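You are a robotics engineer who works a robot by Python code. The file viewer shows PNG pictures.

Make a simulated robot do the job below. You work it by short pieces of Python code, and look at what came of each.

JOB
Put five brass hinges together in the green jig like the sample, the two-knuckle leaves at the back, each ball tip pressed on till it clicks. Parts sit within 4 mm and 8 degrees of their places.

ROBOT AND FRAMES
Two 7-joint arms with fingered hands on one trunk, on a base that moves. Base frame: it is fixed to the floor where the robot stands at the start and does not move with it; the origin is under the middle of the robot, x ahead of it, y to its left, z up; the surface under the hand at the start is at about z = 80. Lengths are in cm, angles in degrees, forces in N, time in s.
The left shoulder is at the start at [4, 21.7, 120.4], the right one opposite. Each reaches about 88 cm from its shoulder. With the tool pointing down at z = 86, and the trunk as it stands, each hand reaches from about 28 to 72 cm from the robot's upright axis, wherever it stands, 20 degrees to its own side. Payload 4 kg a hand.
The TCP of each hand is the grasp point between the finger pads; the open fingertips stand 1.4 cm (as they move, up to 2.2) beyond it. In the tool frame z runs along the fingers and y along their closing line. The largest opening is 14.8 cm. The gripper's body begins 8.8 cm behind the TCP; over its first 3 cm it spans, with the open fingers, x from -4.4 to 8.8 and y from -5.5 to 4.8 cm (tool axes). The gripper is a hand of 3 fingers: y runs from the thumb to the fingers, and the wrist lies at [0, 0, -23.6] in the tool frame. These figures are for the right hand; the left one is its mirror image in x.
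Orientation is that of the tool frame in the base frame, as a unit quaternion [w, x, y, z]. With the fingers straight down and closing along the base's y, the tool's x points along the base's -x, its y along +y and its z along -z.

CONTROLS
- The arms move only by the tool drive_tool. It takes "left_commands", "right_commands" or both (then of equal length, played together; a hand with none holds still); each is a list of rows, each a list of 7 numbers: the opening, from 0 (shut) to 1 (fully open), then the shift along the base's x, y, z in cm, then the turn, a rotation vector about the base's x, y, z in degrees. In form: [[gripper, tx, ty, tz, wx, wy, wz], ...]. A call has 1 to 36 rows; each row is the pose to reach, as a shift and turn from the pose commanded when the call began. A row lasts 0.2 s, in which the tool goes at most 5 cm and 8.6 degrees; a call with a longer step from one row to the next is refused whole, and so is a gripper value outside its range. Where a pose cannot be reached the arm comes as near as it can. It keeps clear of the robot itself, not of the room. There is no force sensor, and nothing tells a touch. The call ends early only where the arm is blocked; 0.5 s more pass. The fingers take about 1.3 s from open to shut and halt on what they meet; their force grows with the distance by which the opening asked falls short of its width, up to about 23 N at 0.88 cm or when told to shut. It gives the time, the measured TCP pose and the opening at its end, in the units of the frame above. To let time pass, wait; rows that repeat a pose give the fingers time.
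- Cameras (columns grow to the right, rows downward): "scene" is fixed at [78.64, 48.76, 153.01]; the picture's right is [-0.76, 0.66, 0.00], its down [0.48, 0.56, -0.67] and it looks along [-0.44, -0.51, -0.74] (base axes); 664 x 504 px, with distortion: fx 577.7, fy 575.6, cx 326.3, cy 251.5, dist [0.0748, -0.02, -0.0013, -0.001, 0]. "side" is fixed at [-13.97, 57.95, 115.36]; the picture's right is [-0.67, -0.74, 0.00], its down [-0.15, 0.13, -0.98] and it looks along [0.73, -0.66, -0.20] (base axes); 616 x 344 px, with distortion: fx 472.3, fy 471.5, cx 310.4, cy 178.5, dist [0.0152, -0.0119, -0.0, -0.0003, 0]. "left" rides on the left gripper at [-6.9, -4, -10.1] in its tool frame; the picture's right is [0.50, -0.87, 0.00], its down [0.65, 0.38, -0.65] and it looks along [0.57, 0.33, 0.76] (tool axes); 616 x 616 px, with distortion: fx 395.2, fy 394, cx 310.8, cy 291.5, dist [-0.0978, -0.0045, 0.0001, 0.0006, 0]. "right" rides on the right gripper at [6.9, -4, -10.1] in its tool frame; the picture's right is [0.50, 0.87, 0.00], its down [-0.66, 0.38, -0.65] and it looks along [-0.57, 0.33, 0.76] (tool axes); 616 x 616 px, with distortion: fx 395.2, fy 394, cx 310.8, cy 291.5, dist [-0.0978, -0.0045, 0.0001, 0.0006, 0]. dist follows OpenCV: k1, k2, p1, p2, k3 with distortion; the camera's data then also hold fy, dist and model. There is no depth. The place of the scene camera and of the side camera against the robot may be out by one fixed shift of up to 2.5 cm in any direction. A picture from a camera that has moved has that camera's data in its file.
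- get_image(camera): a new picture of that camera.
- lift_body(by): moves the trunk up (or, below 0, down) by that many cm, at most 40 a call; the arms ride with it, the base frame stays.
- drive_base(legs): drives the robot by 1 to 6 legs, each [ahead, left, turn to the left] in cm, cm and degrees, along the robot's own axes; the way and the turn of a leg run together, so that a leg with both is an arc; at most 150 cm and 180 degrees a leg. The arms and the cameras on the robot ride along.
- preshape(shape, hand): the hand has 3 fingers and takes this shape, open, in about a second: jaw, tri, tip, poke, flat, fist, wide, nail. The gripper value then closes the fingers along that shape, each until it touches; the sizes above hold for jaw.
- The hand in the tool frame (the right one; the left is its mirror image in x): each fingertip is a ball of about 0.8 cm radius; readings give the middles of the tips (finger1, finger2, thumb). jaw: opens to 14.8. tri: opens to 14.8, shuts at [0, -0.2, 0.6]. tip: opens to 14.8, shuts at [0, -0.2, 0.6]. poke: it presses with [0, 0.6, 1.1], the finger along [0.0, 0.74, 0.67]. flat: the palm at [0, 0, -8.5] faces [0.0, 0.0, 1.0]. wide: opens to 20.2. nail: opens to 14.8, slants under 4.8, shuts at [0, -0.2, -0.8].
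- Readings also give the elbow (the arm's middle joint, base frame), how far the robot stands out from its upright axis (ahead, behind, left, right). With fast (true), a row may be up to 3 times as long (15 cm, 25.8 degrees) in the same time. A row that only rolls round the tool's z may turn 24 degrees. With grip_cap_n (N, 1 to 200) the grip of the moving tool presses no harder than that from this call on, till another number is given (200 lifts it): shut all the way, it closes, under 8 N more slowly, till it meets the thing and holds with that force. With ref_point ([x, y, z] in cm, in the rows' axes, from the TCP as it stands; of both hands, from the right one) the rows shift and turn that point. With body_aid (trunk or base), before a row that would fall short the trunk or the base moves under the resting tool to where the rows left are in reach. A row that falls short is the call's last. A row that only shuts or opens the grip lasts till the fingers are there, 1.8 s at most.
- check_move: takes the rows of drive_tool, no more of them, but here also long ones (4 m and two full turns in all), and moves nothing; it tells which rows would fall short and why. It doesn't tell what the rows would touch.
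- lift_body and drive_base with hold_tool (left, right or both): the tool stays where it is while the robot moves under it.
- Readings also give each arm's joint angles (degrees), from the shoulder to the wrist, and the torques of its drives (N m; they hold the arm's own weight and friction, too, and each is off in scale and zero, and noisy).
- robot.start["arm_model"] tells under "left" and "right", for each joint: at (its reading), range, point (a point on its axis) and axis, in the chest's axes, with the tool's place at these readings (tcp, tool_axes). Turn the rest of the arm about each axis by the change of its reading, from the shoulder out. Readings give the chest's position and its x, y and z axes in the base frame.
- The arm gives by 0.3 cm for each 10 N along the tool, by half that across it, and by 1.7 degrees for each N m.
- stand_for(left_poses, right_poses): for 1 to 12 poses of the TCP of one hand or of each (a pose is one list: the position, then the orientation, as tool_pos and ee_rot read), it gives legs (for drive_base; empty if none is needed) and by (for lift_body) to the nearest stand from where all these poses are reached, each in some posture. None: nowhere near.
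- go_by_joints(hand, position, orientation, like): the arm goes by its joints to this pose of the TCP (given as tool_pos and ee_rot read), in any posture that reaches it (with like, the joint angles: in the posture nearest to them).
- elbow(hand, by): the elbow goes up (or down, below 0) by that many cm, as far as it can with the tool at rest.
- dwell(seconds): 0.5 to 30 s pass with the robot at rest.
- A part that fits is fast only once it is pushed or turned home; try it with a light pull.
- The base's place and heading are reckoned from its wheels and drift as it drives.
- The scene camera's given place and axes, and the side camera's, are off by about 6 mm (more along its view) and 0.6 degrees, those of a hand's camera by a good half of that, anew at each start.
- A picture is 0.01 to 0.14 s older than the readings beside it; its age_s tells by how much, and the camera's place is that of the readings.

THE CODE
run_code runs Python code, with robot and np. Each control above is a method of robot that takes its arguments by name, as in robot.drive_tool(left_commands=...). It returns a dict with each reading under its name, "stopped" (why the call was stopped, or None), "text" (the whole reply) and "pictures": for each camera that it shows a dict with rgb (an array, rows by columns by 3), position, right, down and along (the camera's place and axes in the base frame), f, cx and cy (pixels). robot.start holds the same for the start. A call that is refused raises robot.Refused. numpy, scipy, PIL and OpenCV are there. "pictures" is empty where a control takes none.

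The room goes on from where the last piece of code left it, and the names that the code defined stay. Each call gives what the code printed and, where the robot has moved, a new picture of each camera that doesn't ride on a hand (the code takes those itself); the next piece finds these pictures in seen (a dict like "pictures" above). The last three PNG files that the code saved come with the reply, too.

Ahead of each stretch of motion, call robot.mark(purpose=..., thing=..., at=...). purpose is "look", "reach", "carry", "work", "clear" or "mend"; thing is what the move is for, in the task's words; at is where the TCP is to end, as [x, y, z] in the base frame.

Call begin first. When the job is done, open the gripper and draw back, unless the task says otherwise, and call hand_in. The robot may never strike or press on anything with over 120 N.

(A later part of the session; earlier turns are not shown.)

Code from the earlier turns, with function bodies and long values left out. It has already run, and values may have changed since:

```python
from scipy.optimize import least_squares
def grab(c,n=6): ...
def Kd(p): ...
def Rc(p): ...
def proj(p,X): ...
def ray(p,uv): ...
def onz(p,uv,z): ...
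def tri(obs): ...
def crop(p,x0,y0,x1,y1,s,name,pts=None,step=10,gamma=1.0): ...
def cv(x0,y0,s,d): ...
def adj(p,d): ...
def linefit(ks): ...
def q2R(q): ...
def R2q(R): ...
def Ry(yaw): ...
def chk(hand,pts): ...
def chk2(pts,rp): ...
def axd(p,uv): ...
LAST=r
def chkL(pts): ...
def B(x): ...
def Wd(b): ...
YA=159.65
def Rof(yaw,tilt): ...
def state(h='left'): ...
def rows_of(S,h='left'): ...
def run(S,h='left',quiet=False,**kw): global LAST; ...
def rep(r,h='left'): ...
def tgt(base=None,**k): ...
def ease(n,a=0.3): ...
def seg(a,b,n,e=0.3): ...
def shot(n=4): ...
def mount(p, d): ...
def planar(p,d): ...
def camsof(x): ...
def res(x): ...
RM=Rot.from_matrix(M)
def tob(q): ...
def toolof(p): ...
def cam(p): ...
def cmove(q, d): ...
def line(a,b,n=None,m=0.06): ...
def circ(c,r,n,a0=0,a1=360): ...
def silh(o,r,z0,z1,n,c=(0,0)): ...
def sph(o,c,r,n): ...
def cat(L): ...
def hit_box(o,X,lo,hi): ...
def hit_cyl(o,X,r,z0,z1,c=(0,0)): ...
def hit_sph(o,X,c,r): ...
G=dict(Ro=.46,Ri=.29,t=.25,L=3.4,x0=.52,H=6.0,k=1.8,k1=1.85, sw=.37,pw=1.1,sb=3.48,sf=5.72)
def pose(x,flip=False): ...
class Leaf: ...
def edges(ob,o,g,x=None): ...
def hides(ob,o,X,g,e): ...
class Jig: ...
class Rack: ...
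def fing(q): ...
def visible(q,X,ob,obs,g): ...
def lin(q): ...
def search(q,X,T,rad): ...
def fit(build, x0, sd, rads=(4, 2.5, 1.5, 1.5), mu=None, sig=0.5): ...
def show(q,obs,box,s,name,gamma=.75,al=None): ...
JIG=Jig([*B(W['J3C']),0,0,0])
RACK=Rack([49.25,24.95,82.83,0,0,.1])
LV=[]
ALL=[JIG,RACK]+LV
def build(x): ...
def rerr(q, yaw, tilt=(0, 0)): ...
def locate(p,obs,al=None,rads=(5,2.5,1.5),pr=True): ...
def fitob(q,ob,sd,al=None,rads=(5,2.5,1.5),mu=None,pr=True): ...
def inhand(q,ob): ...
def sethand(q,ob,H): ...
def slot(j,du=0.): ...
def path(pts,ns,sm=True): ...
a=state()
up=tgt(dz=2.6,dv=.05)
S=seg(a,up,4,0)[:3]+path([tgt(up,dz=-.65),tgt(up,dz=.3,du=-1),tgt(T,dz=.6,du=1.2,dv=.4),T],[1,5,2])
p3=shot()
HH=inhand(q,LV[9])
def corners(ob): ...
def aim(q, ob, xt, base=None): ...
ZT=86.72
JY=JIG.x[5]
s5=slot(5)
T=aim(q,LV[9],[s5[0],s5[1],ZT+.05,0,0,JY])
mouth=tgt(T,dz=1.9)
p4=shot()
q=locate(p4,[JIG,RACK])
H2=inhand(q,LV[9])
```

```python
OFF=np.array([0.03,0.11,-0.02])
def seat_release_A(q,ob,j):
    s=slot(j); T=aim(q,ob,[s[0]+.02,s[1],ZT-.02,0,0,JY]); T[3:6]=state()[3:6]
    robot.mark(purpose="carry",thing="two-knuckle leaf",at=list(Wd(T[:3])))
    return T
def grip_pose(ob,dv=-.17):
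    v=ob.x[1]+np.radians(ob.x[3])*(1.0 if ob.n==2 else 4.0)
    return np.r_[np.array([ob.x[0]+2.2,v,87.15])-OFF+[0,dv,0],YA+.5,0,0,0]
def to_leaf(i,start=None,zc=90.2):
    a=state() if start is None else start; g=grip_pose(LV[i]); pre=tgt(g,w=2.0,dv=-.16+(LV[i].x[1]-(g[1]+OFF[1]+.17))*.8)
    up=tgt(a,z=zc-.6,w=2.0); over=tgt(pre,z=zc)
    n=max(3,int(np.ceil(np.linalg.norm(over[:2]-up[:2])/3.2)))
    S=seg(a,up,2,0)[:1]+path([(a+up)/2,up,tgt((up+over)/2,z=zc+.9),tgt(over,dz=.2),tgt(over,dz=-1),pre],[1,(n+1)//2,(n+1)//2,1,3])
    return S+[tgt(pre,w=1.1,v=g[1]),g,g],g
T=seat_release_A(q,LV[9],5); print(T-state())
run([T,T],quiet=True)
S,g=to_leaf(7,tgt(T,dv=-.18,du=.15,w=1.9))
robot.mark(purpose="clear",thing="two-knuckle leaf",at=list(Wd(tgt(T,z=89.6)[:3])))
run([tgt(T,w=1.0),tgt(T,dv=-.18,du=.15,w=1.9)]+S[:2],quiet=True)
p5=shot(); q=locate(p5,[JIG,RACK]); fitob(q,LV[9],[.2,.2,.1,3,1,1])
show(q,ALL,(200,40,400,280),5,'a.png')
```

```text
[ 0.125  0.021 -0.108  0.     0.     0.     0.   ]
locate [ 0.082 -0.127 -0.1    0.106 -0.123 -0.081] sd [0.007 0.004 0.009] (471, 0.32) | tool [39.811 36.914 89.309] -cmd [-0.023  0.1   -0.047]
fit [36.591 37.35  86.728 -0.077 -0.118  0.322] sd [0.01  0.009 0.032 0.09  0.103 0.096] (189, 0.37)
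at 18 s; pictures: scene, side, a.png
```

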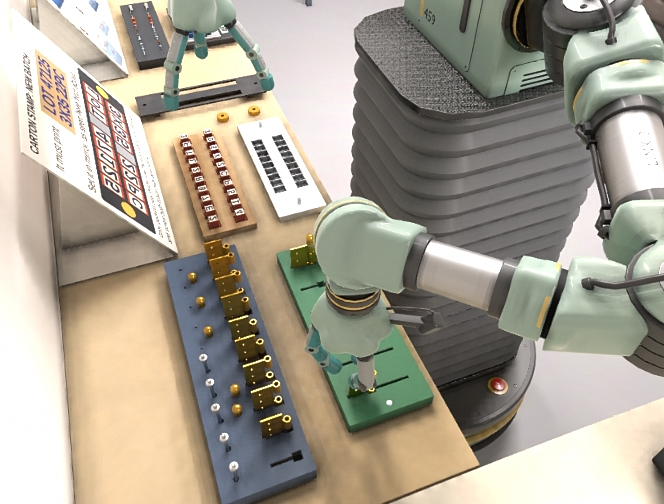

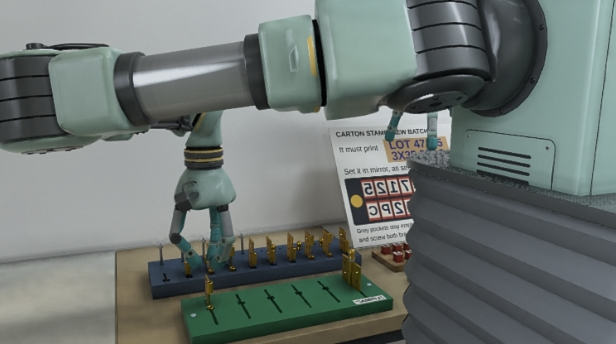

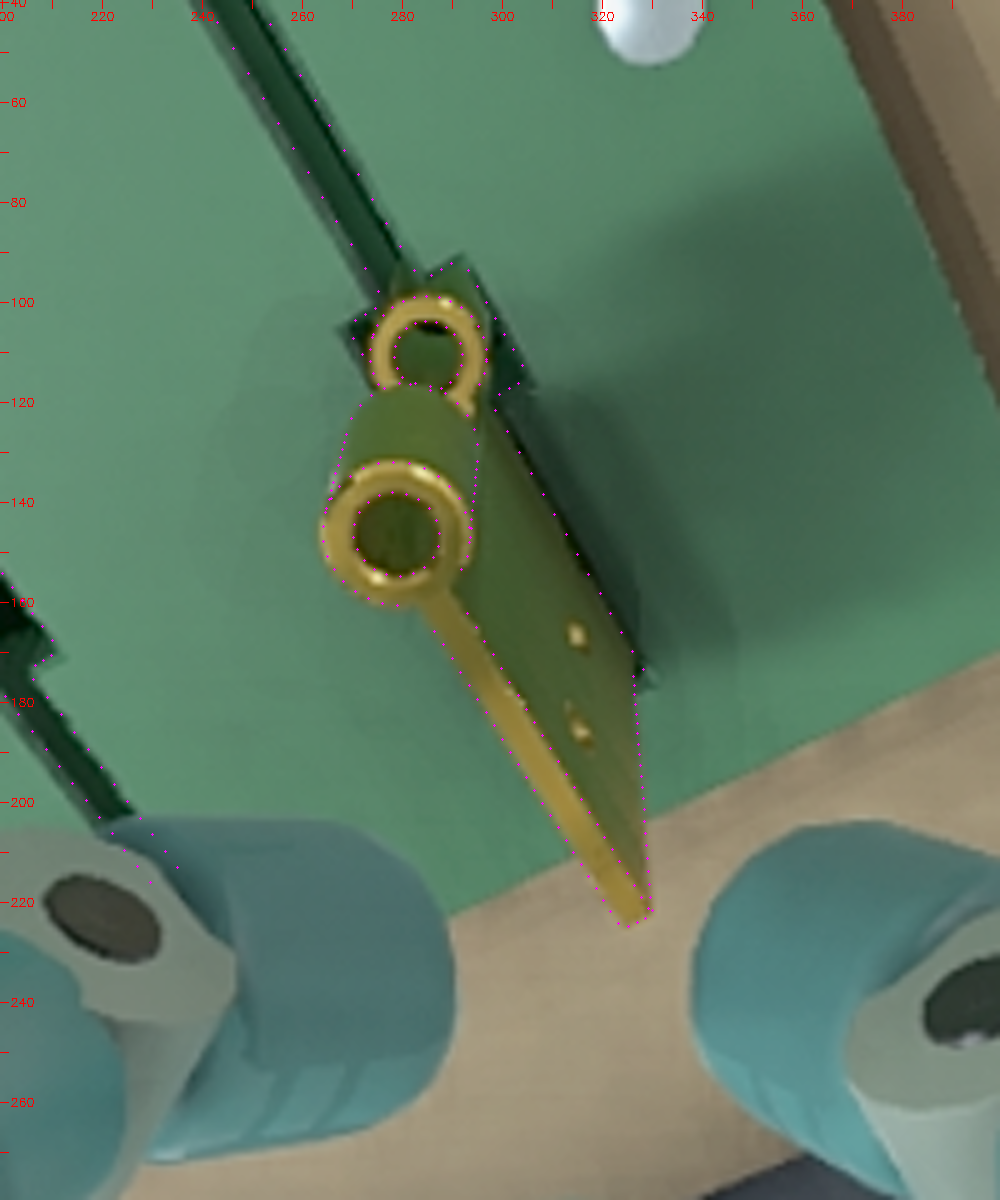

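```python
HA=HH
def mark(p,th,s): robot.mark(purpose=p,thing=th,at=[float(x) for x in Wd(s[:3])])
def carry_A(i,j):
    global HH,q
    ob=LV[i]; a=state(); s=slot(j)
    T=np.r_[np.array([s[0]+2.22,s[1]-.17,82.24+1.0+5.55])-OFF,YA+.9,0.05,.35,0]
    mark("carry","two-knuckle leaf",tgt(T,z=86.2))
    up=tgt(a,dz=2.9); out=tgt(a,dz=3.1,du=-4.5,dv=np.clip(T[1]-a[1],-1.2,1.2))
    n=int(np.ceil(np.linalg.norm(out[:2]-T[:2])/3))
    S=[tgt(a,dz=.5),tgt(a,dz=1.3)]+path([tgt(a,dz=1.3),tgt(a,dz=2.3),tgt(up,du=-1.5),out,tgt(T,dz=.6,du=.6),T],[1,1,1,n,2])
    run(S); p=shot(); q=cam(p); sethand(q,ob,HA); q=locate(p,[JIG,RACK]); sethand(q,ob,HA); print('expected',ob.x)
    fitob(q,ob,[.2,.2,.08,3,2,3],rads=(7,4,2.5,1.5)); HH=inhand(q,ob); print('in hand',HH[0],HH[1].as_euler('xyz',degrees=True)); print(corners(ob),s)
    show(q,ALL,(220,70,380,290),5,'a.png')
S,g=to_leaf(7,tgt(T,dv=-.18,du=.15,w=1.9))
mark("reach","two-knuckle leaf",g); run(S[2:])
p=shot(); q=locate(p,[RACK,LV[6],LV[5]]); fitob(q,LV[7],[.2,.2,.03,3,1,3]); H=inhand(q,LV[7]); print(H[0],H[1].as_euler('xyz',degrees=True))
show(q,ALL,(160,80,460,380),3,'b.png')
if abs(H[0][0]+2.2)<.25: carry_A(7,4)
```

```text
t 20.7 cmd [51.398 34.628 87.17 ] err [-0.033  0.112  0.05 ] rot [-0.205 -0.154 -0.073] w 1.33 tips [[-0.53, 0.39, 0.23], [0.57, 0.35, 0.2], [-0.03, -0.91, 0.24]] 
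   tq [14.95, 3.62, 6.31, 1.05, 0.19, -0.03, -0.02] q [73.0, 52.8, -80.7, 91.7, -133.0, 103.6, 95.9] chest z 120.16
locate [ 0.015 -0.048 -0.076  0.144 -0.037  0.022] sd [0.004 0.005 0.005] (303, 0.42) | tool [51.439 34.645 87.079] -cmd [ 0.041  0.017 -0.091]
fit [49.243 34.952 87.643 -0.463 -0.568 -0.234] sd [0.012 0.009 0.025 0.081 0.09  0.197] (144, 0.4)
[-2.193 -0.324 -0.565] [179.471   0.533   0.681]
t 23.2 cmd [38.871 32.106 88.81 ] err [-0.102  0.074  0.04 ] rot [-0.071 -0.237 -0.002] w 1.32 tips [[-0.53, 0.39, 0.23], [0.57, 0.35, 0.2], [-0.03, -0.91, 0.24]] 
   tq [10.43, 4.42, 5.49, 1.47, 0.18, -0.11, 0.01] q [68.8, 64.7, -78.7, 122.9, -136.1, 107.1, 113.8] chest z 120.16
locate [ 0.159 -0.087  0.025  0.025 -0.021  0.011] sd [0.006 0.003 0.006] (510, 0.31) | tool [38.959 32.217 88.772] -cmd [ 0.088  0.111 -0.038]
expected [36.739 32.346 89.263  0.044 -0.428  0.525]
fit [36.772 32.503 89.323 -0.223 -0.587  0.455] sd [0.015 0.011 0.033 0.066 0.084 0.12 ] (191, 0.4)
in hand [-2.183 -0.327 -0.545] [179.542   0.722   0.563]
[[36.833 32.48  83.323]
 [40.24  32.507 83.358]] [36.681 32.386 82.241]
at 23 s; pictures: scene, side, b.png, a.png
```

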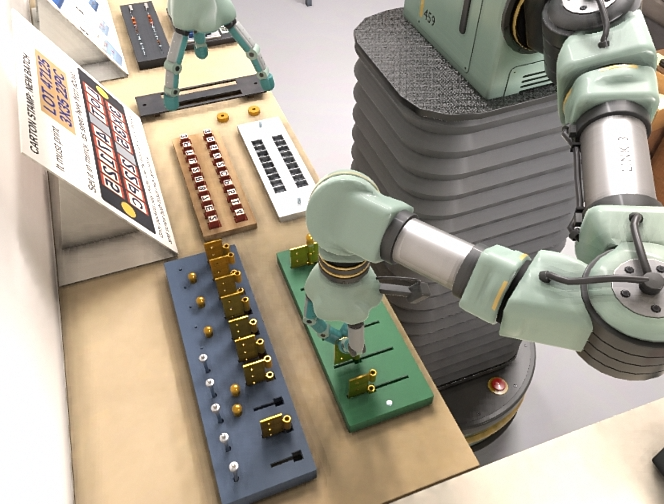

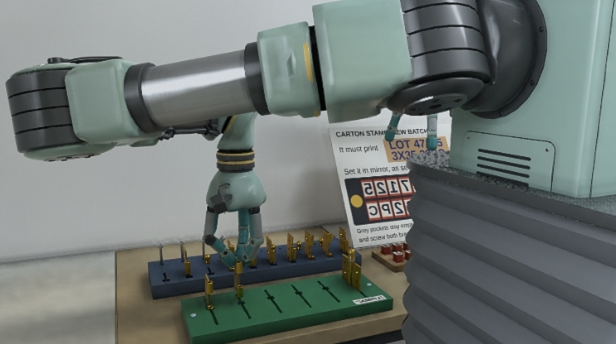

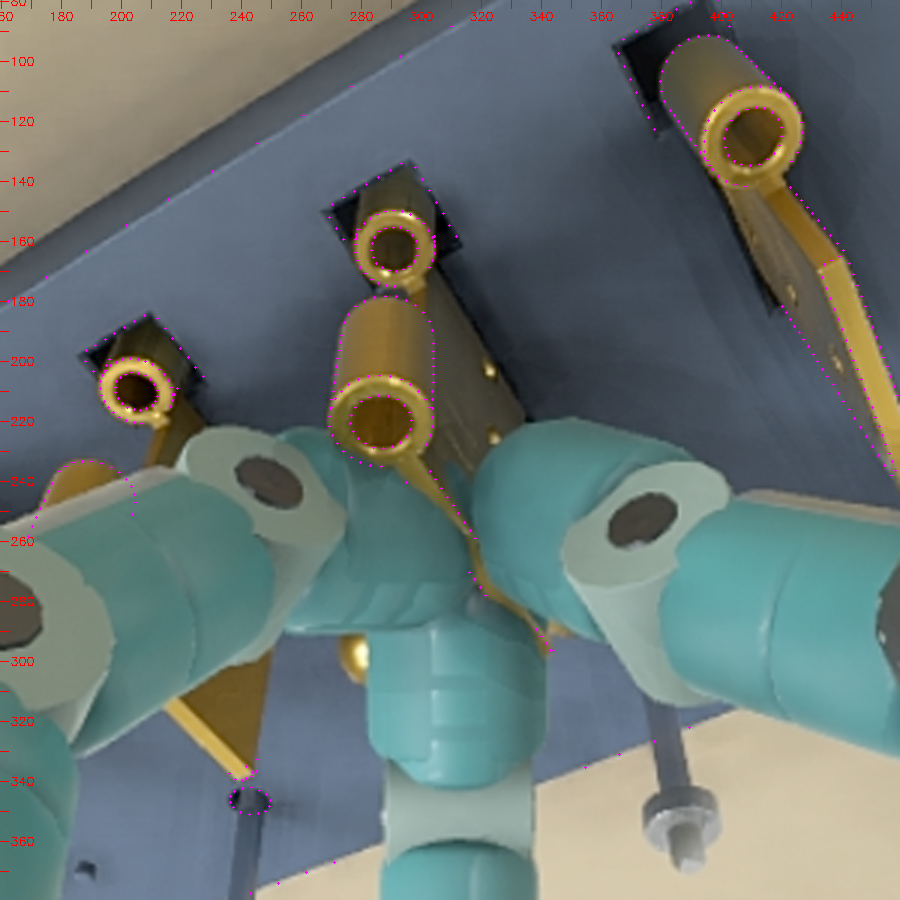

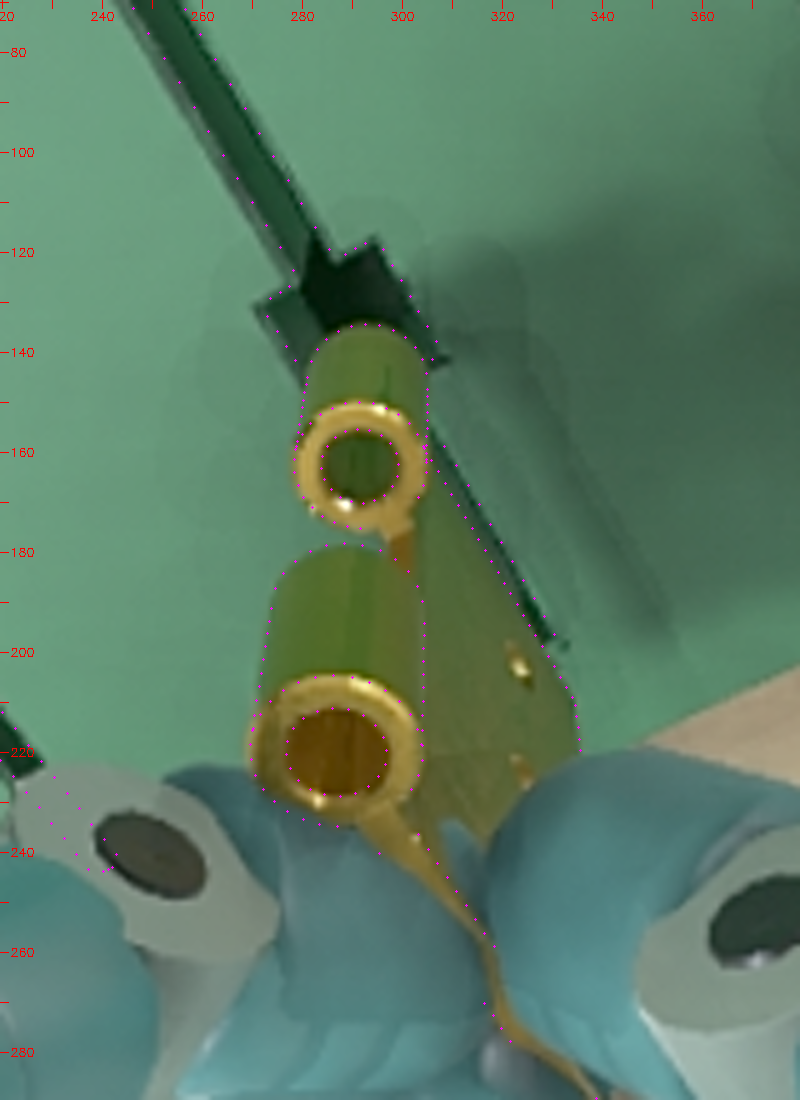

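```python
def insert_A(i,j):
    global q
    ob=LV[i]; s=slot(j); T=aim(q,ob,[s[0]+.02,s[1],ZT,0,0,JY])
    T[:3]+=.6*((q['T']-state()[:3])-np.array([0.0,.08,0]))*[1,1,1]
    mark("carry","two-knuckle leaf",T)
    run([tgt(T,dz=2.1),tgt(T,dz=1.75),tgt(T,dz=1.4),tgt(T,dz=1.0),tgt(T,dz=.5),tgt(T,dz=.15),T])
    p=shot(); q=locate(p,[JIG,RACK]); sethand(q,ob,HH); print('expected',ob.x); fitob(q,ob,[.2,.2,.06,3,2,3]); print('off the slot',ob.x[:3]-np.r_[s[:2],ZT])
    show(q,ALL,(220,90,380,290),4,'c.png')
    return abs(ob.x[2]-ZT)<.15 and abs(ob.x[3])<2 and abs(ob.x[4])<1.5
def release_and_next(i_prev,i):
    global q
    T=state(); H=inhand(q,LV[i_prev]); rel=tgt(T,dv=-(0.35+H[0][1]),du=.15,w=2.0)
    S,g=to_leaf(i,rel)
    mark("clear","two-knuckle leaf",tgt(rel,z=89.6)); run([tgt(T,w=1.7),rel],quiet=True)
    mark("reach","two-knuckle leaf",g); run(S)
    p=shot(); q=locate(p,[RACK]); fitob(q,LV[i],[.2,.2,.03,3,1,3],rads=(7,4,2.5,1.5)); H=inhand(q,LV[i]); print(H[0],H[1].as_euler('xyz',degrees=True))
    show(q,ALL,(160,80,460,380),3,'b.png'); return H
print(insert_A(7,4))
```

```text
t 25.0 cmd [38.846 32.001 86.16 ] err [0.003 0.05  0.18 ] rot [-0.083 -0.085 -0.005] w 1.32 tips [[-0.53, 0.39, 0.23], [0.57, 0.35, 0.2], [-0.03, -0.91, 0.24]] 
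   tq [10.37, 4.12, 5.48, 1.16, 0.11, -0.11, 0.02] q [65.6, 63.6, -79.5, 121.1, -137.5, 104.3, 114.3] chest z 120.16
locate [-0.094 -0.028  0.034  0.015  0.036 -0.039] sd [0.004 0.003 0.005] (452, 0.38) | tool [38.898 32.054 86.239] -cmd [0.052 0.054 0.078]
expected [36.72  32.358 86.818 -0.223  0.148 -0.021]
fit [36.699 32.375 86.86  -0.1   -0.084 -0.781] sd [0.017 0.013 0.037 0.089 0.107 0.179] (131, 0.44)
off the slot [ 0.018 -0.011  0.14 ]
True
at 25 s; pictures: scene, side, c.png
```

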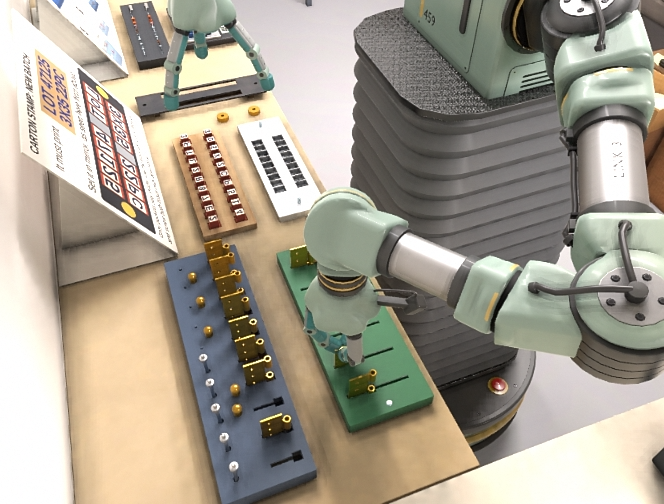

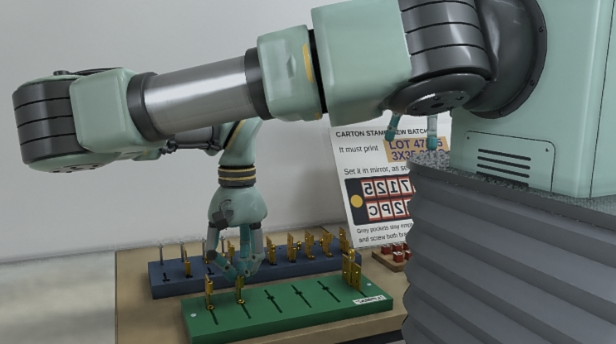

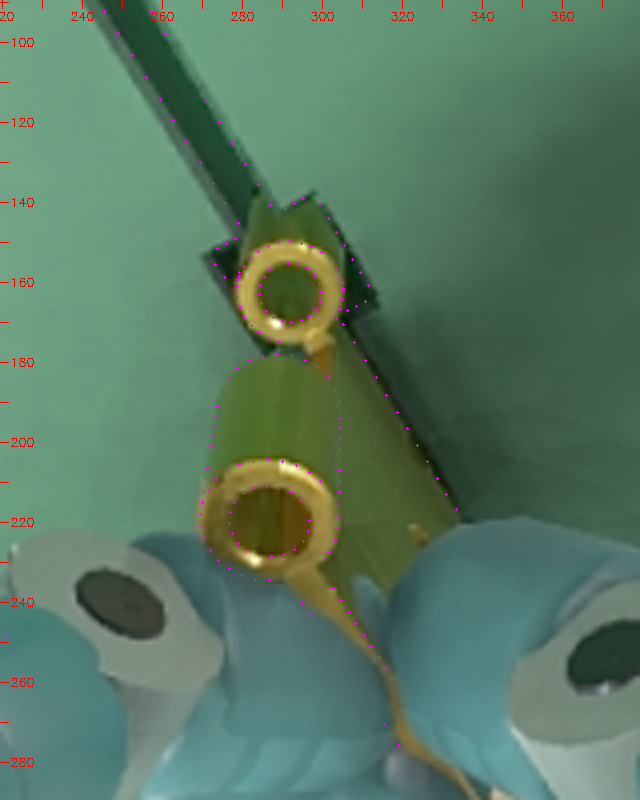

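```python
def settle(i,j):
    s=slot(j); LV[i].x=np.array([LV[i].x[0],s[1],86.72,0,0,JY])
H=release_and_next(7,6); settle(7,4); HA=H
if abs(H[0][0]+2.2)<.25: carry_A(6,3)
```

```text
t 29.9 cmd [51.428 30.621 87.17 ] err [-0.068 -0.095  0.06 ] rot [0.113 0.021 0.04 ] w 1.26 tips [[-0.5, 0.34, 0.21], [0.57, 0.26, 0.22], [-0.04, -0.98, 0.33]] 
   tq [15.48, 2.98, 5.99, 1.16, 0.18, -0.04, -0.03] q [72.3, 48.9, -79.5, 93.9, -135.7, 106.5, 100.5] chest z 120.16
locate [-0.012  0.039  0.016  0.042 -0.169 -0.074] sd [0.005 0.007 0.007] (178, 0.39) | tool [51.456 30.61  87.11 ] -cmd [ 0.029 -0.011 -0.06 ]
fit [49.219 30.945 87.655 -0.128 -0.991 -0.457] sd [0.012 0.009 0.025 0.079 0.087 0.261] (134, 0.35)
[-2.234 -0.359 -0.545] [179.723   0.98    1.015]
t 32.4 cmd [38.889 27.106 88.81 ] err [-0.327 -0.207  0.17 ] rot [-0.267  0.192  0.338] w 1.26 tips [[-0.5, 0.34, 0.21], [0.57, 0.26, 0.22], [-0.04, -0.98, 0.33]] 
   tq [11.23, 3.76, 5.62, 1.36, 0.19, -0.11, 0.02] q [69.7, 57.7, -79.2, 125.1, -138.1, 110.7, 121.0] chest z 120.09
locate [ 0.107  0.022  0.111  0.014  0.017 -0.082] sd [0.005 0.004 0.005] (453, 0.31) | tool [38.925 27.136 88.857] -cmd [0.036 0.03  0.047]
expected [36.69  27.454 89.423 -0.421 -0.427  0.079]
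fit [36.677 27.472 89.431 -0.553 -0.792  0.119] sd [0.017 0.013 0.038 0.068 0.087 0.124] (186, 0.31)
in hand [-2.247 -0.377 -0.553] [179.59    1.345   0.974]
[[36.76  27.414 83.432]
 [40.166 27.421 83.479]] [36.699 27.386 82.241]
at 32 s; pictures: scene, side, b.png, a.png
```

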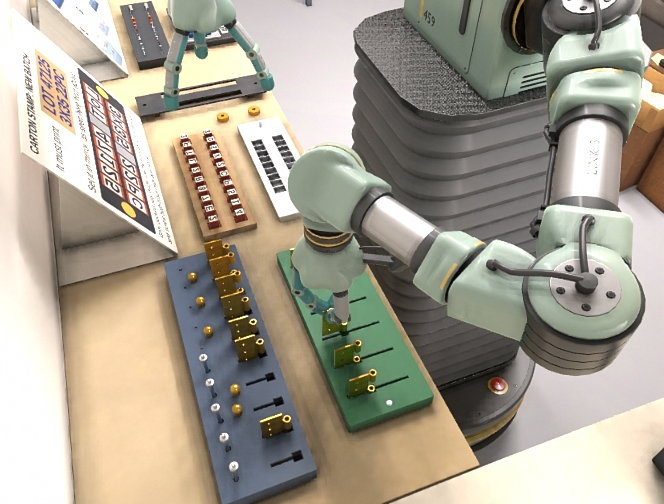

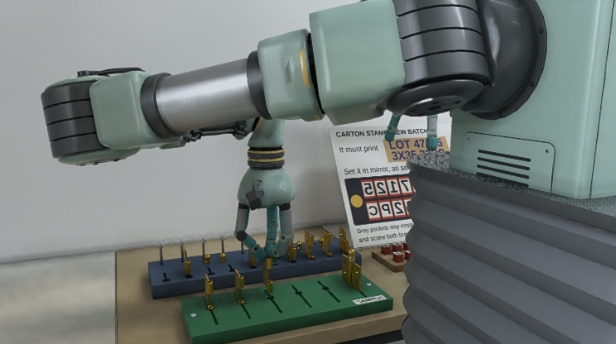

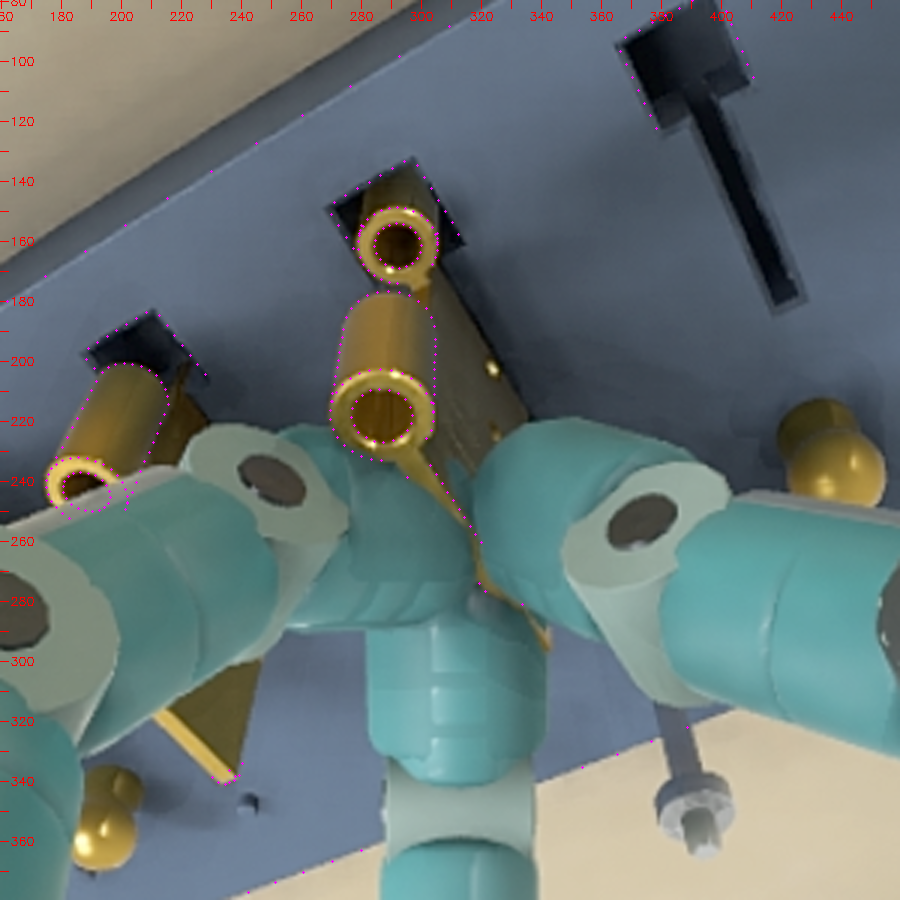

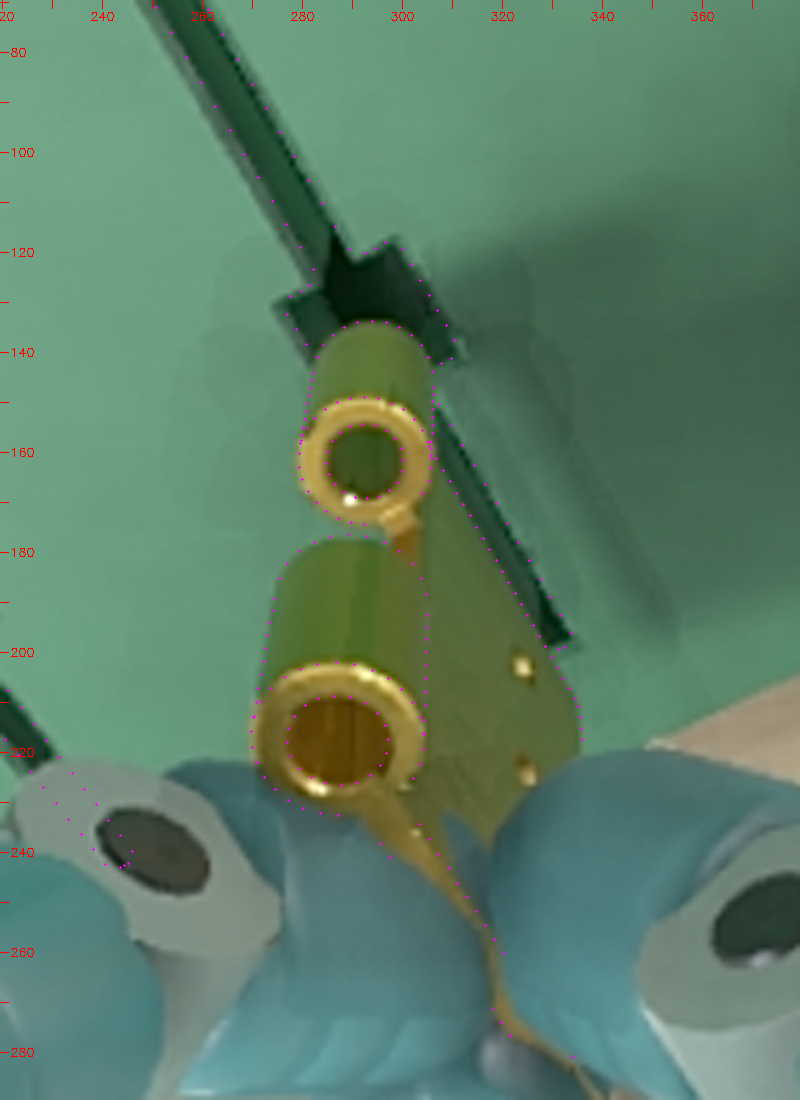

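```python
ZT=86.66
def grip_pose(ob,dv=-.33):
    v=ob.x[1]+np.radians(ob.x[3])*(1.0 if ob.n==2 else 4.0)
    return np.r_[np.array([ob.x[0]+2.2,v,87.15])-OFF+[0,dv,0],YA+.4,0,0,0]
def to_leaf(i,start=None,zc=90.2):
    a=state() if start is None else start; g=grip_pose(LV[i]); pre=tgt(g,w=2.0,dv=(LV[i].x[1]-(g[1]+OFF[1]+.33))*.8)
    up=tgt(a,z=zc-.6,w=2.0); over=tgt(pre,z=zc)
    n=max(3,int(np.ceil(np.linalg.norm(over[:2]-up[:2])/3.2)))
    S=seg(a,up,2,0)[:1]+path([(a+up)/2,up,tgt((up+over)/2,z=zc+.9),tgt(over,dz=.2),tgt(over,dz=-1),pre],[1,(n+1)//2,(n+1)//2,1,3])
    return S+[tgt(pre,w=1.1,v=g[1]),g,g],g
def carry_A(i,j):
    global HH,q
    ob=LV[i]; a=state(); s=slot(j)
    T=np.r_[np.array([s[0]+2.22,s[1]+HA[0][1],82.24+1.0+5.45])-OFF,YA+.9,0.3,.7,0]
    mark("carry","two-knuckle leaf",tgt(T,z=86.1))
    up=tgt(a,dz=2.9); out=tgt(a,dz=3.1,du=-4.5,dv=np.clip(T[1]-a[1],-1.2,1.2))
    n=int(np.ceil(np.linalg.norm(out[:2]-T[:2])/3))
    S=[tgt(a,dz=.5),tgt(a,dz=1.3)]+path([tgt(a,dz=1.3),tgt(a,dz=2.3),tgt(up,du=-1.5),out,tgt(T,dz=.6,du=.6),T],[1,1,1,n,2])
    run(S); p=shot(); q=cam(p); sethand(q,ob,HA); q=locate(p,[JIG,RACK]); sethand(q,ob,HA); print('expected',ob.x)
    fitob(q,ob,[.2,.2,.05,3,2,3],rads=(7,4,2.5,1.5)); HH=inhand(q,ob); print('in hand',HH[0],HH[1].as_euler('xyz',degrees=True)); print(corners(ob),s)
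    show(q,ALL,(220,70,380,290),5,'a.png')
ok=insert_A(6,3); OFF=np.array([.03,-.03,-.03])
print(ok)
if ok or abs(LV[6].x[2]-86.75)<.12:
    H=release_and_next(6,2); settle(6,3); HA=H
```

```text
t 34.0 cmd [38.946 27.    86.033] err [-0.15   0.018  0.407] rot [-0.276 -0.384  0.129] w 1.26 tips [[-0.5, 0.34, 0.21], [0.57, 0.26, 0.22], [-0.04, -0.98, 0.33]] 
   tq [10.51, 3.4, 4.88, 1.06, 0.08, -0.15, -0.02] q [66.6, 56.5, -80.4, 123.3, -140.5, 108.4, 121.7] chest z 120.1
locate [-0.031  0.058 -0.072  0.1    0.144 -0.01 ] sd [0.004 0.003 0.005] (392, 0.35) | tool [38.972 27.046 86.186] -cmd [0.026 0.046 0.153]
expected [36.728 27.376 86.778  0.077 -0.402  0.09 ]
fit [36.746 27.373 86.788  0.105 -0.003 -0.071] sd [0.016 0.012 0.037 0.085 0.104 0.234] (133, 0.39)
off the slot [ 0.047 -0.013  0.128]
True
t 40.0 cmd [51.458 14.604 87.18 ] err [-0.115 -0.136  0.06 ] rot [-0.113 -0.021 -0.199] w 0.6 tips [[-0.52, 0.31, 0.4], [0.6, 0.27, 0.36], [0.02, -0.96, 0.35]] 
   tq [17.65, 1.3, 6.3, 1.38, 0.26, -0.04, -0.06] q [73.6, 30.3, -81.3, 94.7, -140.3, 111.1, 116.7] chest z 120.13
locate [-0.014 -0.046  0.007  0.015  0.013 -0.054] sd [0.005 0.007 0.011] (131, 0.43) | tool [51.51  14.569 87.156] -cmd [ 0.052 -0.034 -0.024]
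fit [49.309 14.949 87.691  0.515 -0.826 -2.037] sd [0.012 0.009 0.025 0.083 0.097 0.228] (136, 0.47)
[-2.201 -0.383 -0.532] [-179.33     0.918    2.153]
at 40 s; pictures: scene, side, c.png, b.png
```

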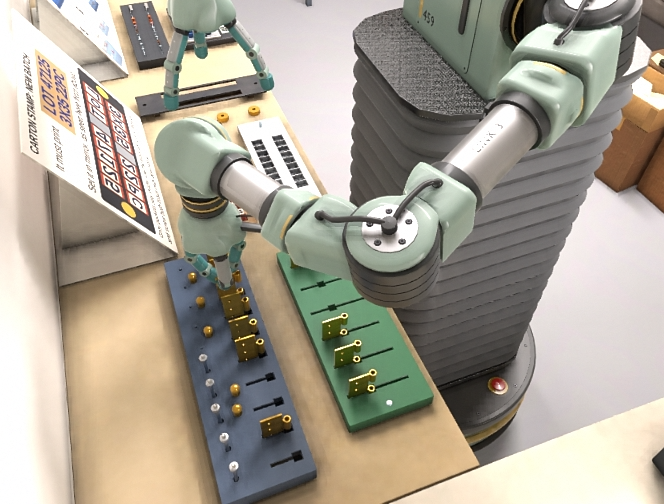

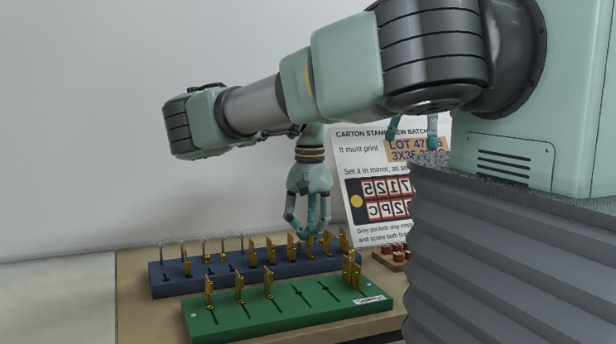

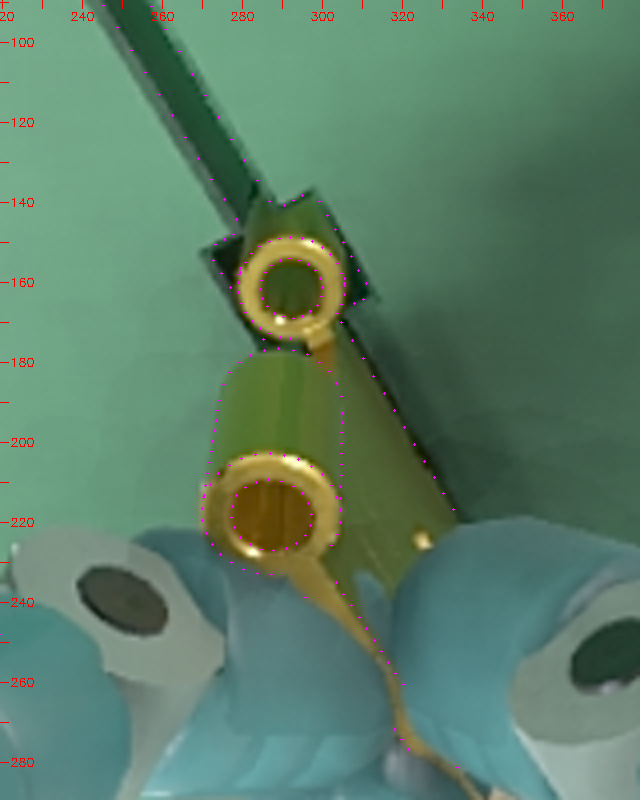

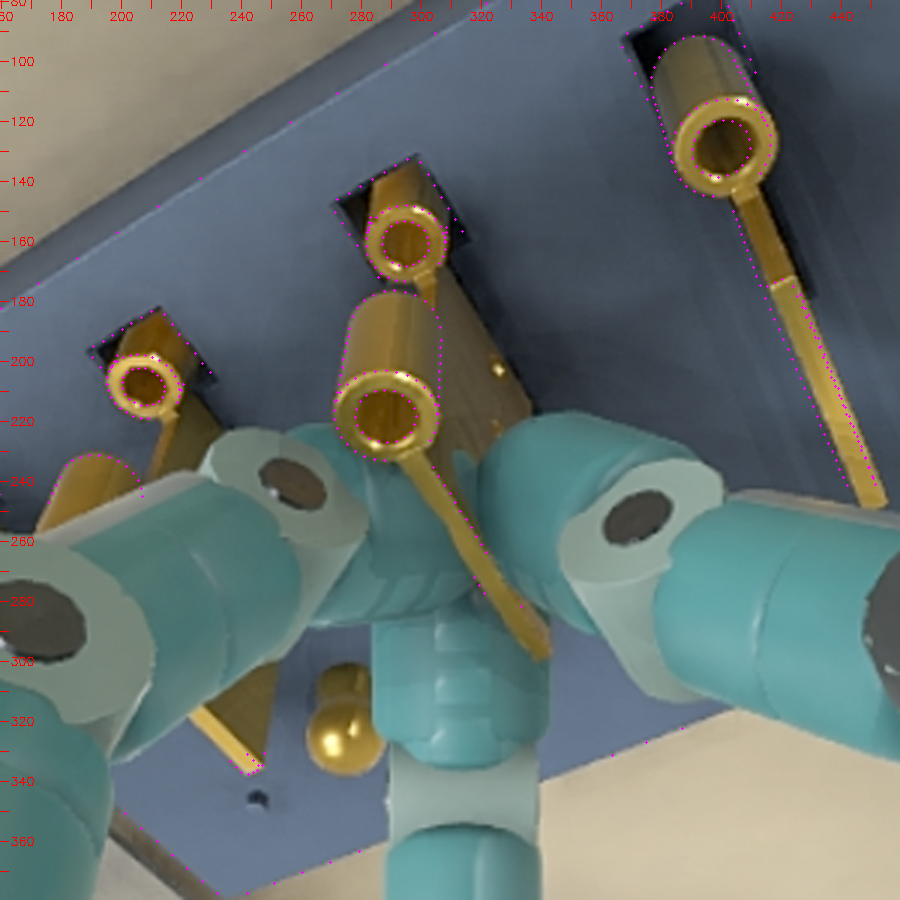

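```python
ZT=86.72
carry_A(2,2)
c=corners(LV[2]); s=slot(2)
if np.abs(c[:,1]-s[1]).max()<.4 and abs(c[0,0]-s[0])<.4: print(insert_A(2,2))
```

```text
t 42.8 cmd [38.908 22.033 88.72 ] err [-0.049  0.155  0.09 ] rot [-0.139 -0.319 -0.134] w 0.6 tips [[-0.35, 0.28, 0.42], [0.6, 0.27, 0.36], [0.02, -0.96, 0.35]] 
   tq [12.44, 3.05, 5.42, 1.6, 0.21, -0.05, -0.01] q [69.9, 49.7, -79.5, 125.7, -141.1, 114.6, 126.7] chest z 120.16
locate [-0.053 -0.123 -0.045 -0.012  0.121  0.051] sd [0.006 0.005 0.006] (323, 0.29) | tool [38.991 22.173 88.771] -cmd [0.083 0.14  0.051]
expected [36.791 22.528 89.329  0.807 -0.283 -1.466]
fit [36.776 22.545 89.362  0.28  -0.38  -1.407] sd [0.015 0.011 0.033 0.068 0.087 0.123] (193, 0.46)
in hand [-2.216 -0.4   -0.566] [-179.856    1.022    2.094]
[[36.816 22.574 83.363]
 [40.222 22.49  83.385]] [36.718 22.386 82.241]
t 44.7 cmd [38.925 21.97  86.095] err [-0.077  0.076  0.255] rot [ 0.025 -0.028 -0.113] w 0.6 tips [[-0.35, 0.28, 0.42], [0.6, 0.27, 0.36], [0.02, -0.96, 0.35]] 
   tq [12.37, 2.47, 5.37, 1.43, 0.17, -0.09, -0.01] q [66.4, 49.1, -80.2, 123.9, -143.3, 112.3, 128.4] chest z 120.16
locate [-0.131  0.023  0.121  0.15   0.089 -0.079] sd [0.005 0.003 0.004] (323, 0.32) | tool [38.976 22.084 86.158] -cmd [0.051 0.115 0.063]
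expected [36.756 22.391 86.767  0.292  0.079  0.286]
fit [36.734 22.416 86.811  0.013 -0.371 -0.203] sd [0.016 0.012 0.036 0.086 0.1   0.209] (139, 0.37)
off the slot [0.016 0.03  0.091]
True
at 45 s; pictures: scene, side, a.png, c.png
```

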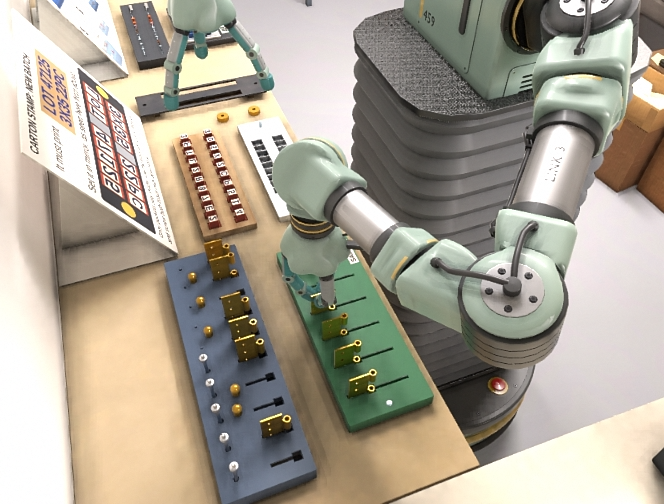

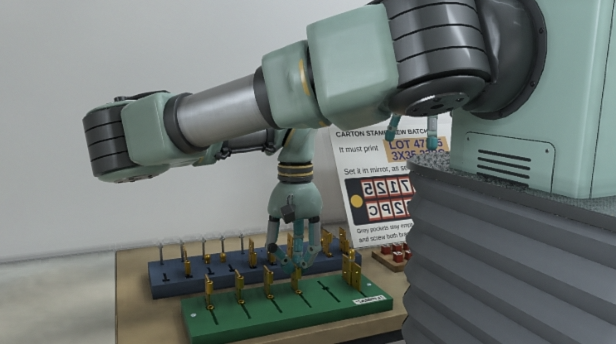

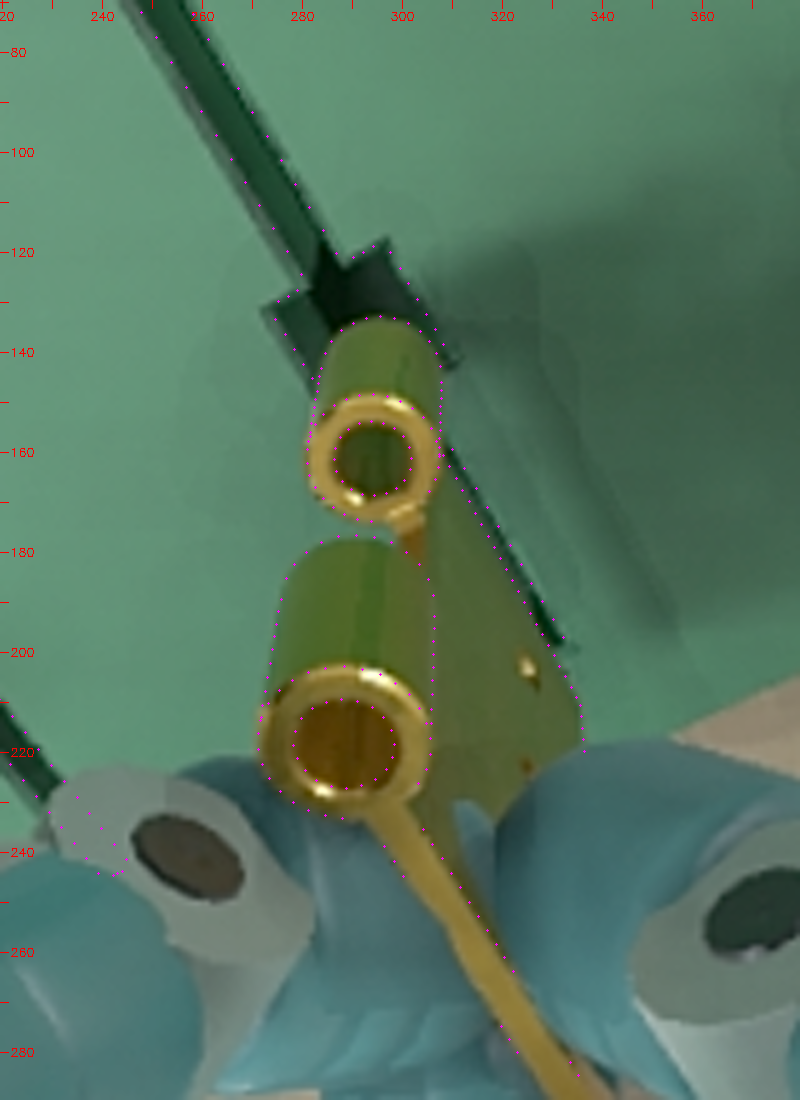

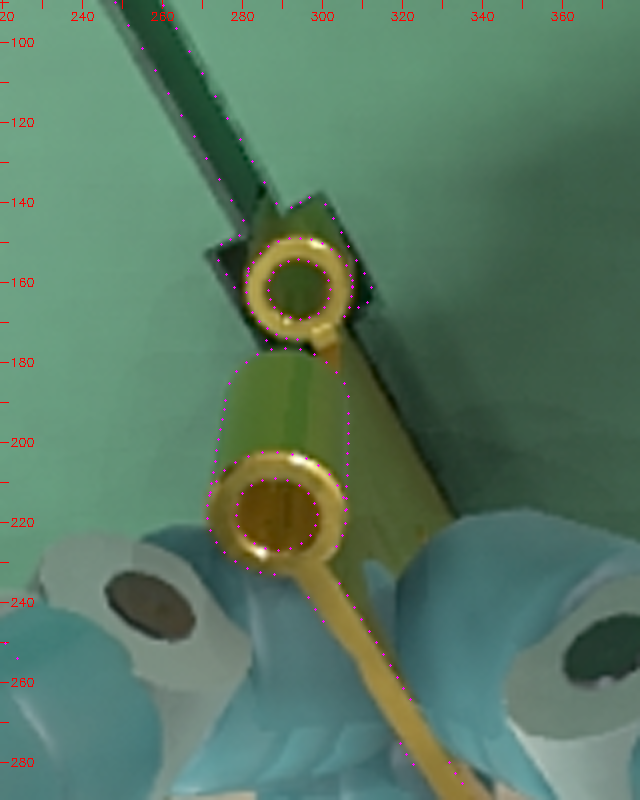

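```python
H=release_and_next(2,1); settle(2,2); HA=H
if abs(H[0][0]+2.2)<.25 and not LAST['stopped']:
    OFF=np.array([.07,.12,.03]); carry_A(1,1)
```

```text
t 50.6 cmd [51.486 10.606 87.18 ] err [-0.14   0.088  0.07 ] rot [0.    0.    0.027] w 0.51 tips [[-0.59, 0.26, 0.57], [0.87, 0.48, 0.62], [0.01, -1.38, 0.6]] 
   tq [16.91, 0.14, 6.2, 1.29, 0.2, -0.05, -0.01] q [73.8, 25.1, -81.6, 92.8, -141.5, 112.3, 119.5] chest z 120.05
locate [-0.059  0.074  0.061  0.199 -0.035 -0.015] sd [0.006 0.008 0.01 ] (105, 0.47) | tool [51.46  10.621 87.213] -cmd [-0.027  0.016  0.033]
fit [49.347 11.042 87.653 -1.813 -0.165 -3.97 ] sd [0.012 0.009 0.025 0.078 0.091 0.156] (132, 0.35)
[-2.11  -0.434 -0.44 ] [178.031   0.208   4.28 ]
t 53.5 cmd [38.887 16.832 88.66 ] err [-0.085  0.077  0.19 ] rot [-0.181 -0.094 -0.133] w 0.46 tips [[-0.41, 0.33, 0.53], [0.61, 0.4, 0.42], [0.02, -0.96, 0.53]] 
   tq [13.26, 2.41, 5.51, 1.71, 0.17, -0.12, -0.03] q [70.4, 41.0, -80.5, 125.0, -143.4, 117.8, 132.7] chest z 120.05
locate [-0.003  0.076  0.027 -0.015  0.043 -0.074] sd [0.008 0.005 0.01 ] (239, 0.38) | tool [38.953 16.905 88.711] -cmd [0.066 0.073 0.051]
expected [36.843 17.309 89.179 -1.811  0.587 -3.496]
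fit [36.896 17.216 89.242 -0.723  0.195 -1.209] sd [0.015 0.011 0.032 0.062 0.085 0.11 ] (189, 0.39)
in hand [-2.059 -0.341 -0.504] [179.104   0.546   1.984]
[[36.875 17.141 83.243]
 [40.281 17.069 83.232]] [36.737 17.386 82.241]
at 53 s; pictures: scene, side, b.png, a.png
```

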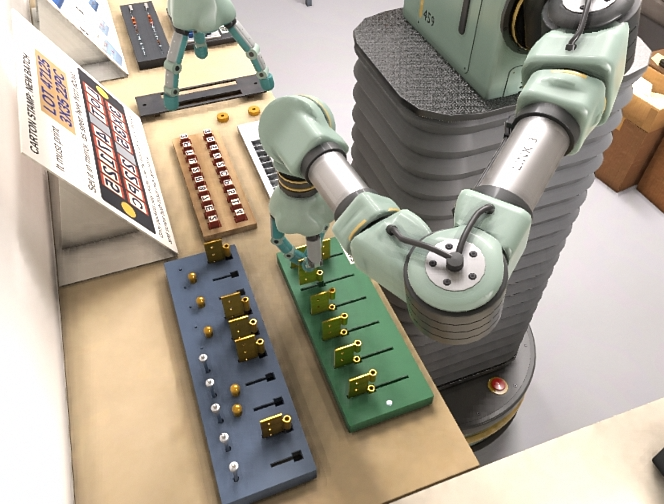

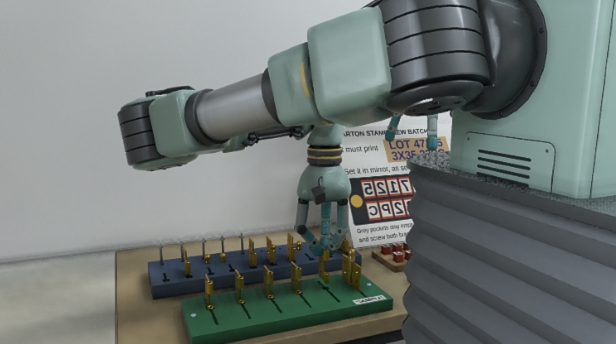

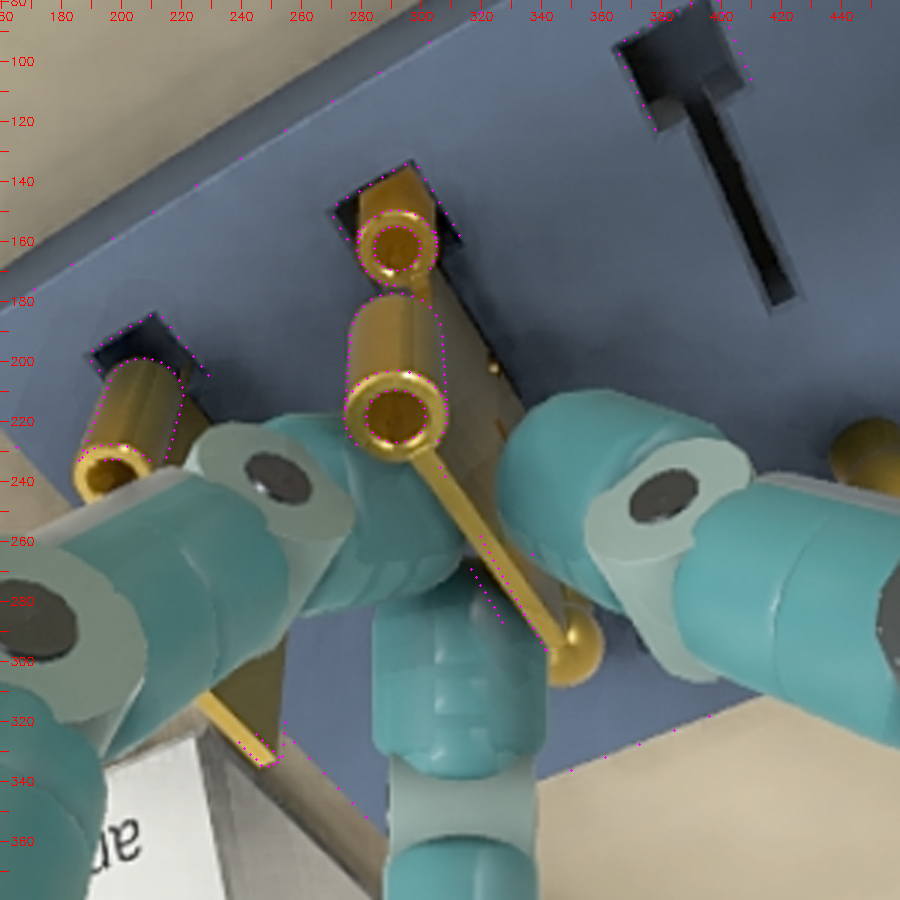

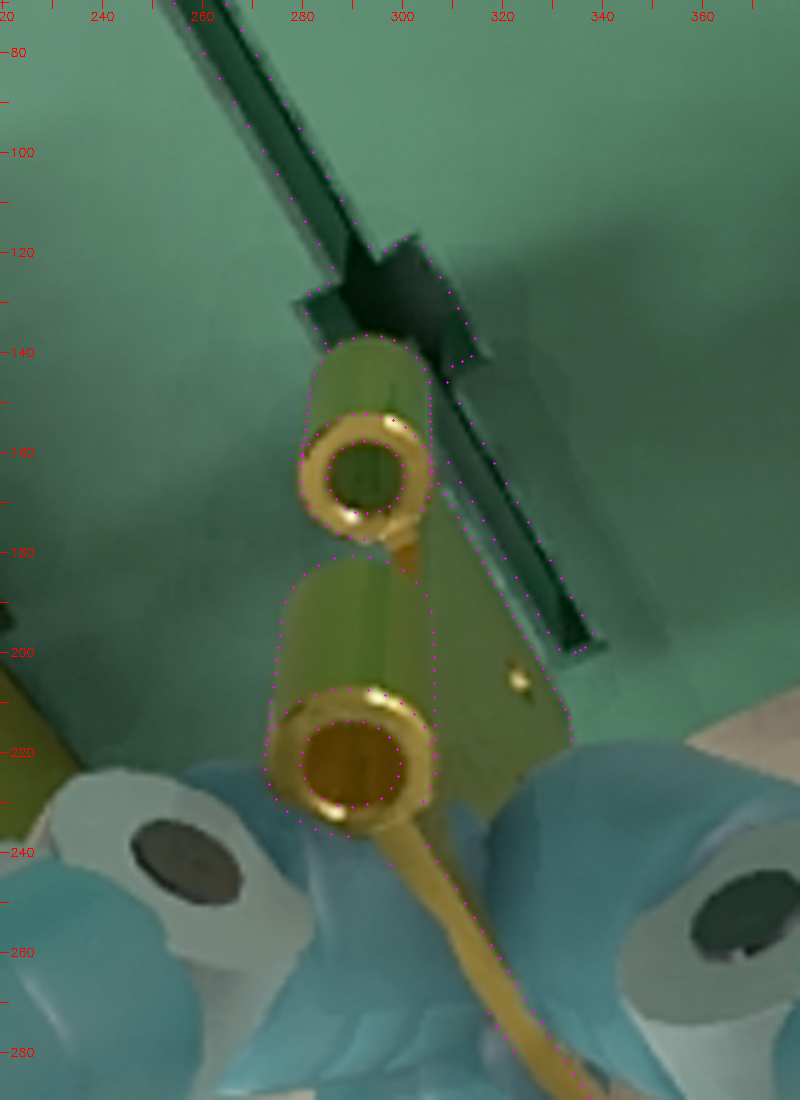

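```python
print(insert_A(1,1))
```

```text
t 55.2 cmd [38.796 17.056 86.172] err [-0.225 -0.041  0.198] rot [-0.065  0.017 -0.035] w 0.46 tips [[-0.41, 0.33, 0.53], [0.61, 0.4, 0.42], [0.02, -0.96, 0.53]] 
   tq [13.22, 1.4, 5.29, 1.78, 0.1, -0.11, 0.0] q [67.6, 40.9, -81.9, 124.1, -146.5, 116.2, 134.4] chest z 120.05
locate [ 0.087 -0.029 -0.035 -0.016  0.122 -0.017] sd [0.005 0.004 0.006] (257, 0.36) | tool [38.776 17.15  86.253] -cmd [-0.019  0.094  0.081]
expected [36.711 17.4   86.781  0.03   0.002  0.303]
fit [36.697 17.414 86.809 -0.102 -0.16   0.15 ] sd [0.014 0.01  0.03  0.088 0.1   0.146] (143, 0.47)
off the slot [-0.04   0.028  0.089]
True
at 55 s; pictures: scene, side, c.png
```

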